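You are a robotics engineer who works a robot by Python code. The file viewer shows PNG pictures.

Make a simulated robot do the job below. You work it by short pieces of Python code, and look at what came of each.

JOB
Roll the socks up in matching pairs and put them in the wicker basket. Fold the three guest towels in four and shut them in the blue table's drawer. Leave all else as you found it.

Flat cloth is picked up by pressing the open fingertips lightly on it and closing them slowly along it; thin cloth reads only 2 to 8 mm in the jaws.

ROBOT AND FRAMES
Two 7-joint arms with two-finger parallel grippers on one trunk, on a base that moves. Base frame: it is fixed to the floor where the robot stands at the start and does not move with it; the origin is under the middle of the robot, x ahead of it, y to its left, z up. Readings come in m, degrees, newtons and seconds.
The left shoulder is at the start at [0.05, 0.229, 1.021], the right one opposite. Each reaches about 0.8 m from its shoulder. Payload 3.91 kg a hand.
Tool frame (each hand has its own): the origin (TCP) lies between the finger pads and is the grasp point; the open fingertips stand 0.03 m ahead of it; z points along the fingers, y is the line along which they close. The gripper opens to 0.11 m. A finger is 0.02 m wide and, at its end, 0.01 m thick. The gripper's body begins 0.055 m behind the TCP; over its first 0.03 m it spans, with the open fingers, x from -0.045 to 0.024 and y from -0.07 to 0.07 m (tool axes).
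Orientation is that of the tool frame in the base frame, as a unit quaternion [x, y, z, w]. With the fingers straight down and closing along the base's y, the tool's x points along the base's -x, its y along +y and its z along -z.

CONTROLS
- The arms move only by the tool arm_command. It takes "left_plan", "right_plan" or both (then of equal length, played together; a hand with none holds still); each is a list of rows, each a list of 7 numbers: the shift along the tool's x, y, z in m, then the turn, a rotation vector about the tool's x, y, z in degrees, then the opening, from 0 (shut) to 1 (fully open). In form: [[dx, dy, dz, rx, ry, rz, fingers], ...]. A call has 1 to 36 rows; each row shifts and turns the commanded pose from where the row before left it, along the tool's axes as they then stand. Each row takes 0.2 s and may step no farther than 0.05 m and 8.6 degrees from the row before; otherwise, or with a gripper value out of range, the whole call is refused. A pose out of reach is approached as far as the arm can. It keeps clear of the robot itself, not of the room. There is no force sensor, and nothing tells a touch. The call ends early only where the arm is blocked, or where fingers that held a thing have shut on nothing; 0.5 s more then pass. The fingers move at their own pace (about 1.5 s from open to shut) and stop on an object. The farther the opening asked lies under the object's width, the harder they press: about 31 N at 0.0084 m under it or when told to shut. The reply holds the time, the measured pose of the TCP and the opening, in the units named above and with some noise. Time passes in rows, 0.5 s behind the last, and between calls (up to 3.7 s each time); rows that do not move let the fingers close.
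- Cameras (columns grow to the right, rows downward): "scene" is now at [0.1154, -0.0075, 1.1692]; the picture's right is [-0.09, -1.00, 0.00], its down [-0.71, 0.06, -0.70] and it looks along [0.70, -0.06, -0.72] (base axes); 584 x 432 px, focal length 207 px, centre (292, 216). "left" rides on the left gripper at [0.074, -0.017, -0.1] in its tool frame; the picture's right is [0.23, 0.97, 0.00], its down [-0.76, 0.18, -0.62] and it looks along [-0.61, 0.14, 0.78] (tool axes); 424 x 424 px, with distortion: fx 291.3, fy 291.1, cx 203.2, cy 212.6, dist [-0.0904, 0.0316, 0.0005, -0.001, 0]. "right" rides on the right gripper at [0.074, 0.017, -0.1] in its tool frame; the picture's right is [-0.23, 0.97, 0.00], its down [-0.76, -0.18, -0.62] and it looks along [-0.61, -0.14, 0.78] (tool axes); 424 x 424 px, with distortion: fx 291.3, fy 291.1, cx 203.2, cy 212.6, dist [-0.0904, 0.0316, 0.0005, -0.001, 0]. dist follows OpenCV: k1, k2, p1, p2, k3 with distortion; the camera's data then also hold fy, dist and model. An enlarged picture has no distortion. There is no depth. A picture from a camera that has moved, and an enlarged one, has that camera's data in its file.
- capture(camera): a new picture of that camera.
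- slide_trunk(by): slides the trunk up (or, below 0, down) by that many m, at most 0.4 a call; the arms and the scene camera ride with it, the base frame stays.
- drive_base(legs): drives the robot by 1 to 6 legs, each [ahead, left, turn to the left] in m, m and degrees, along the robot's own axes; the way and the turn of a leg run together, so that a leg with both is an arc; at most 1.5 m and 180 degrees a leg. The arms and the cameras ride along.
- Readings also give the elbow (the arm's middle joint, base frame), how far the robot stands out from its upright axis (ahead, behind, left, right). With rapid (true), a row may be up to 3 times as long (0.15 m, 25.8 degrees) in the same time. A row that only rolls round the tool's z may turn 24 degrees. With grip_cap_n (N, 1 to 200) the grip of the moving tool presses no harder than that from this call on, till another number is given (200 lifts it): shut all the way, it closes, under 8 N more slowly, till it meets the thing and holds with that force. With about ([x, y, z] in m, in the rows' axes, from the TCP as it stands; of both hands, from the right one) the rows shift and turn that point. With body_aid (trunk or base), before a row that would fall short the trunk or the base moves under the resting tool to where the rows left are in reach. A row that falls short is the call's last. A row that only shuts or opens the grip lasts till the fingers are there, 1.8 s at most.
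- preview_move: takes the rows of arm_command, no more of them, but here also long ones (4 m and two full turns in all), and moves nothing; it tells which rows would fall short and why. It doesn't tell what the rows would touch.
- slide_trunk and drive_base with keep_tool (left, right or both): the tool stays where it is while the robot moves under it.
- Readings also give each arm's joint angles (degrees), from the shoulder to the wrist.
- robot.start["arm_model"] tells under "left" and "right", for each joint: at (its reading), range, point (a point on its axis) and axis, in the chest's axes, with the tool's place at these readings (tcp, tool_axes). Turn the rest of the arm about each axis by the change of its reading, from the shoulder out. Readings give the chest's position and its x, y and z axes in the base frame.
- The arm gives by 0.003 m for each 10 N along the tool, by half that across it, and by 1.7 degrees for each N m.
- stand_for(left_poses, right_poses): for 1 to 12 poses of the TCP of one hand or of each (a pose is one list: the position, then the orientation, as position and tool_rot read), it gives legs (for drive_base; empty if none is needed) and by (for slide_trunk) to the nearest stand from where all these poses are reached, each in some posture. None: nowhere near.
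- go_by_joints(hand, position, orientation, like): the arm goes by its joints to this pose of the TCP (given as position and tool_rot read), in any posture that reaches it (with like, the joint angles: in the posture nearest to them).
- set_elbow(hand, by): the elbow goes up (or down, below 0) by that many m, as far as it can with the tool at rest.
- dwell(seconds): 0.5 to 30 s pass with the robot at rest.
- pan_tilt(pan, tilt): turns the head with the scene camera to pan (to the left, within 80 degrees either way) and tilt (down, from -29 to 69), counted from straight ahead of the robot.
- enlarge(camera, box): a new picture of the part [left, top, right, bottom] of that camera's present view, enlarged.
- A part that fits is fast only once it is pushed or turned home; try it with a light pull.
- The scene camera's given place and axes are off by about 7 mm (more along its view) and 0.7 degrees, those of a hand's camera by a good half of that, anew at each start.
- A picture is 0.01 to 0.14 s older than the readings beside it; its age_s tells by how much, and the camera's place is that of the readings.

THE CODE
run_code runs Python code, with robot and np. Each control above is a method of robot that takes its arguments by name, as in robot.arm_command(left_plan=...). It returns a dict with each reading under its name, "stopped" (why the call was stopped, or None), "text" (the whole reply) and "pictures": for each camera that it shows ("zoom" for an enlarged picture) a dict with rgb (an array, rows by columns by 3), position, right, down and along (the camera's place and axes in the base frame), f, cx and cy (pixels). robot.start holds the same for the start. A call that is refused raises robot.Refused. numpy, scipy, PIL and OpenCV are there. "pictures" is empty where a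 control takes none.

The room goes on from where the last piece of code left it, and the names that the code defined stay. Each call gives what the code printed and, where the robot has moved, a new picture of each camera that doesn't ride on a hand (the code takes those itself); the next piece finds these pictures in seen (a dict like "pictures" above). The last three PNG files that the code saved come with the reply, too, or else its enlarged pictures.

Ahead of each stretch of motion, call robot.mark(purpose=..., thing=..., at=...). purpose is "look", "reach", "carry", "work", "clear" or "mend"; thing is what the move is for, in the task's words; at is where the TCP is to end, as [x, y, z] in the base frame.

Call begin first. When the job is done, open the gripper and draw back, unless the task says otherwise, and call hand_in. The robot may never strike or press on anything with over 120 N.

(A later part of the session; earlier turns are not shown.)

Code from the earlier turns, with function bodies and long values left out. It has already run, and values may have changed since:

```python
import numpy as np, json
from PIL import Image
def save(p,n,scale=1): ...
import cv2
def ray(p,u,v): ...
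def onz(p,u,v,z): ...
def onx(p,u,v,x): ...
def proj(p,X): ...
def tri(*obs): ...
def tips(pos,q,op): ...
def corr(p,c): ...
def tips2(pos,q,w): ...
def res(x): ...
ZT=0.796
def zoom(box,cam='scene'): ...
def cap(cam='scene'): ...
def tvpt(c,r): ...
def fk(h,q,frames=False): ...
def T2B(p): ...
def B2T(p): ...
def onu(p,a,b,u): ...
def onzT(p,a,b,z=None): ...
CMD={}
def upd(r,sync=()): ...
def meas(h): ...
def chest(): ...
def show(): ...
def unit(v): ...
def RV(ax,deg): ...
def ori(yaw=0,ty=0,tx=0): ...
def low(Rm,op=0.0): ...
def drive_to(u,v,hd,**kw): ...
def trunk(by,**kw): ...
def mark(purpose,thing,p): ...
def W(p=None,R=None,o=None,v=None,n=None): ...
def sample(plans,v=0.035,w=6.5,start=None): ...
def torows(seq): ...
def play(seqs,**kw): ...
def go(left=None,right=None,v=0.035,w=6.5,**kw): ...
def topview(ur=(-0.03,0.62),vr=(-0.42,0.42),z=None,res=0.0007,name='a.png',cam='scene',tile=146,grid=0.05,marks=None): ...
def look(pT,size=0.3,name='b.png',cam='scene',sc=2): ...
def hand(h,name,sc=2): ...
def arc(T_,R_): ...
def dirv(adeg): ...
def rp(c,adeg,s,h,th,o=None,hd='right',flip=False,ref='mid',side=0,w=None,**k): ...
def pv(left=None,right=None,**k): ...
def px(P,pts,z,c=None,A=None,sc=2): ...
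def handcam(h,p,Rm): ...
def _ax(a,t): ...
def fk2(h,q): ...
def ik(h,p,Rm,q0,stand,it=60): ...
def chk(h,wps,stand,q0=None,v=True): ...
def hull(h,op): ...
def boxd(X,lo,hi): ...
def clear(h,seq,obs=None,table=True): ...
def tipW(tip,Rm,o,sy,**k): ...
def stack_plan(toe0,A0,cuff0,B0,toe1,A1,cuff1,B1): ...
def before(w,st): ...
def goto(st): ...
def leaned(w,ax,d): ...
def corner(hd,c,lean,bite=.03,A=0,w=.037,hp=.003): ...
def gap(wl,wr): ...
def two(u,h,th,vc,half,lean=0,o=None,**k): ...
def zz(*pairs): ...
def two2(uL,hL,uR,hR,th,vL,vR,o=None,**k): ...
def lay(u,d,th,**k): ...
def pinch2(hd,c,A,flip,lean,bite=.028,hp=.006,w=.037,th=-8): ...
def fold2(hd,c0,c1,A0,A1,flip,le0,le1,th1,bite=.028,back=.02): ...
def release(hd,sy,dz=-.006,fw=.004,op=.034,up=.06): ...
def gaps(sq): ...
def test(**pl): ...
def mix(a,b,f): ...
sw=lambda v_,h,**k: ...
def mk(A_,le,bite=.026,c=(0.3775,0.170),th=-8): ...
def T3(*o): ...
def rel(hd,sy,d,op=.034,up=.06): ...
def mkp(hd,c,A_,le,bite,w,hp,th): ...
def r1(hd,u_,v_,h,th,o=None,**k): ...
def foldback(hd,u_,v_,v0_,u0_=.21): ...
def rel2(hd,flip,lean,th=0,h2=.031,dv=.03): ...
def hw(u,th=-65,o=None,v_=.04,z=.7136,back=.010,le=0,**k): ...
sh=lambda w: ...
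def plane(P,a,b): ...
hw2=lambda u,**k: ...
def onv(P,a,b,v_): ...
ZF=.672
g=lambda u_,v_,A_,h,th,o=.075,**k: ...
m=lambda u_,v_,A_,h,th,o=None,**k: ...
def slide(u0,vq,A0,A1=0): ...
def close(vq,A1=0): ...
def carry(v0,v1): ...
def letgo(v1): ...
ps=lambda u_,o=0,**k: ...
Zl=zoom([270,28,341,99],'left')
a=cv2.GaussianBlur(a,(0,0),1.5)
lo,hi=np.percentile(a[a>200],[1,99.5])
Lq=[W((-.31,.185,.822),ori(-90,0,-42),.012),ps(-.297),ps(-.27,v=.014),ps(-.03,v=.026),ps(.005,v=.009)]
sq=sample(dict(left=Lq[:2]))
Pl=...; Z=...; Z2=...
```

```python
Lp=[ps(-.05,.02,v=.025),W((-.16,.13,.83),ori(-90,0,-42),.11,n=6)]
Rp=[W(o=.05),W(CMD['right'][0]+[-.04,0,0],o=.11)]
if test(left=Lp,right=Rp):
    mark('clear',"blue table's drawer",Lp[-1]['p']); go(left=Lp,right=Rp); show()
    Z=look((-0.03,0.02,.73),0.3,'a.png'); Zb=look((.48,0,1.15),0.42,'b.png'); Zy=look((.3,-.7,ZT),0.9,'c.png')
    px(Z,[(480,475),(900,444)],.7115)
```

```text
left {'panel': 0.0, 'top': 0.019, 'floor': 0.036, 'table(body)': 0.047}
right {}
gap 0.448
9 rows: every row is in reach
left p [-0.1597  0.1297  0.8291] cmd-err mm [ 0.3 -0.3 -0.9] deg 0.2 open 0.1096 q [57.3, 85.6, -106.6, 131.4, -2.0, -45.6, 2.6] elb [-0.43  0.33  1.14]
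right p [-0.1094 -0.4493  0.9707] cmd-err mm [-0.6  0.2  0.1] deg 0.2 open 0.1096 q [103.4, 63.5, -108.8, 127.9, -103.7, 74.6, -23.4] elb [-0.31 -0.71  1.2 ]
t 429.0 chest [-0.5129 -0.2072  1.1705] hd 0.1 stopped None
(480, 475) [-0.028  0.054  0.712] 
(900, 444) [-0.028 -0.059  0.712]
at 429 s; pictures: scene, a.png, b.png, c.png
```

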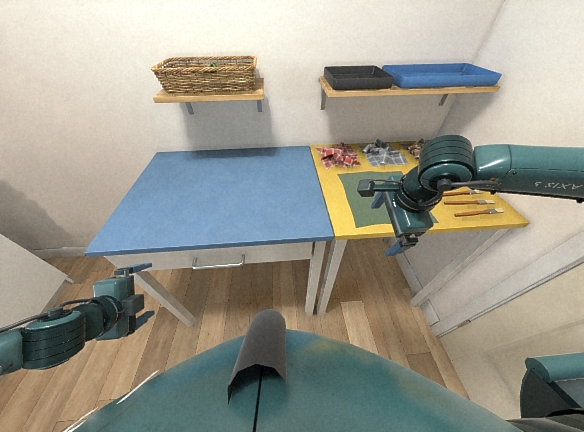

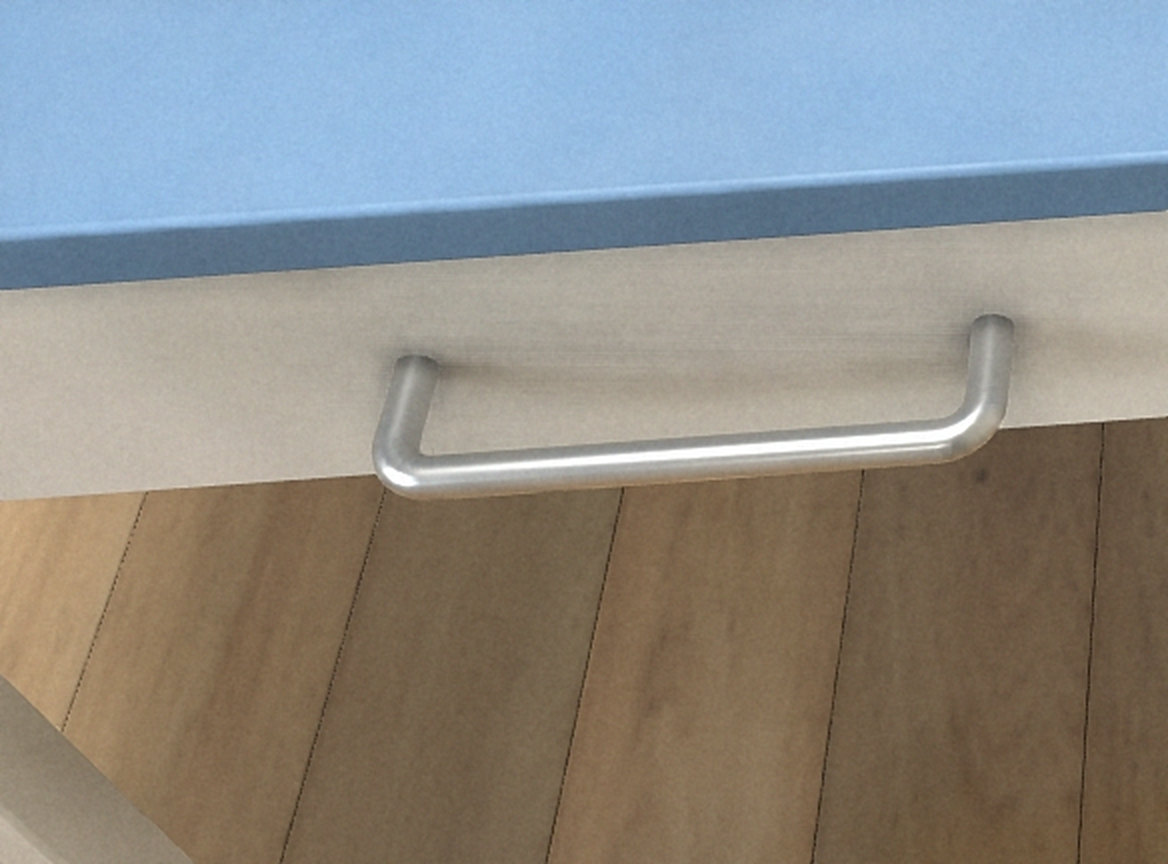

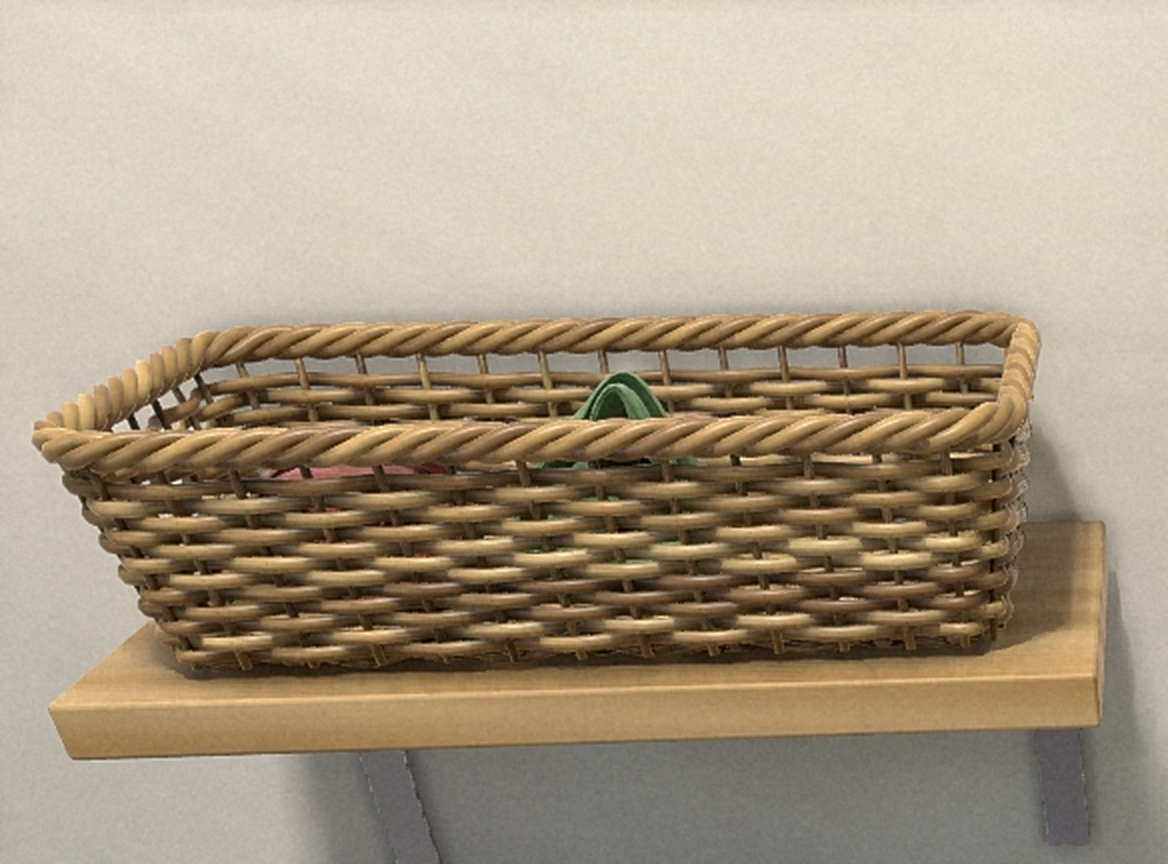

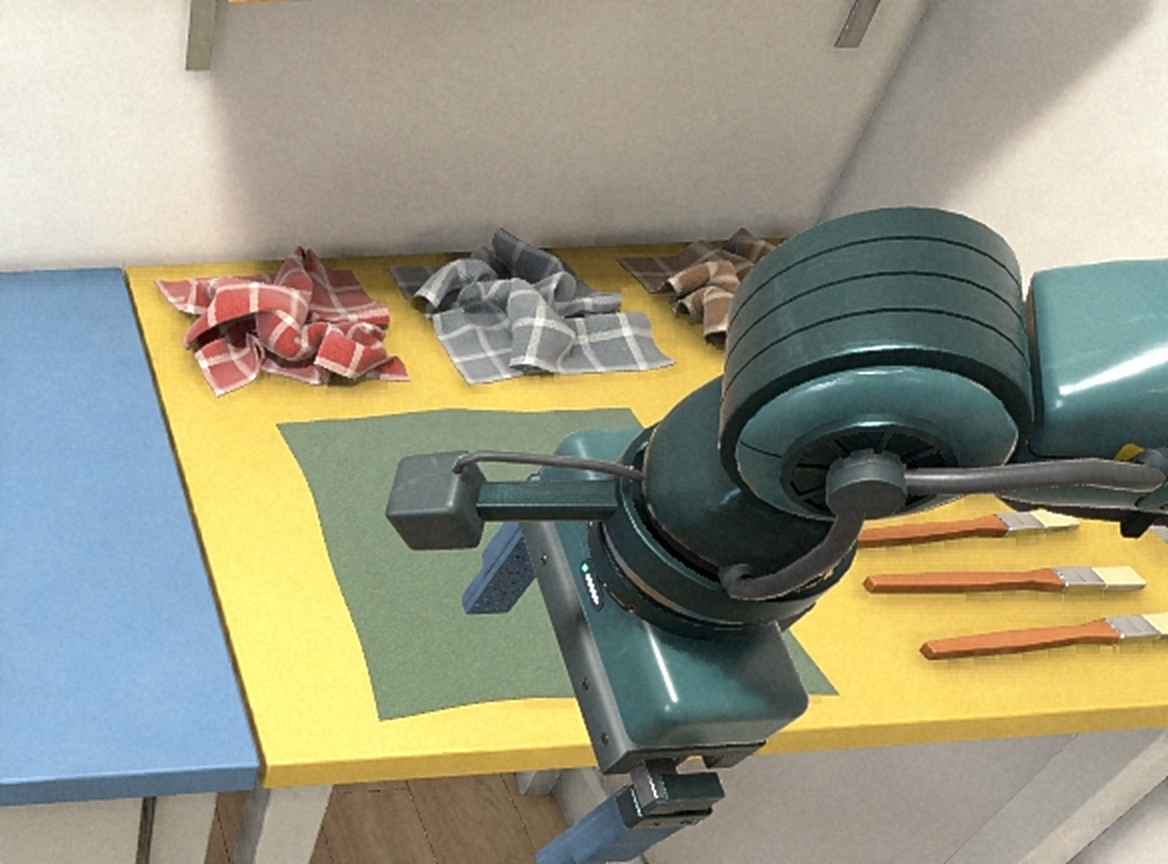

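Request:
hand_in()

```text
Handed in.
```

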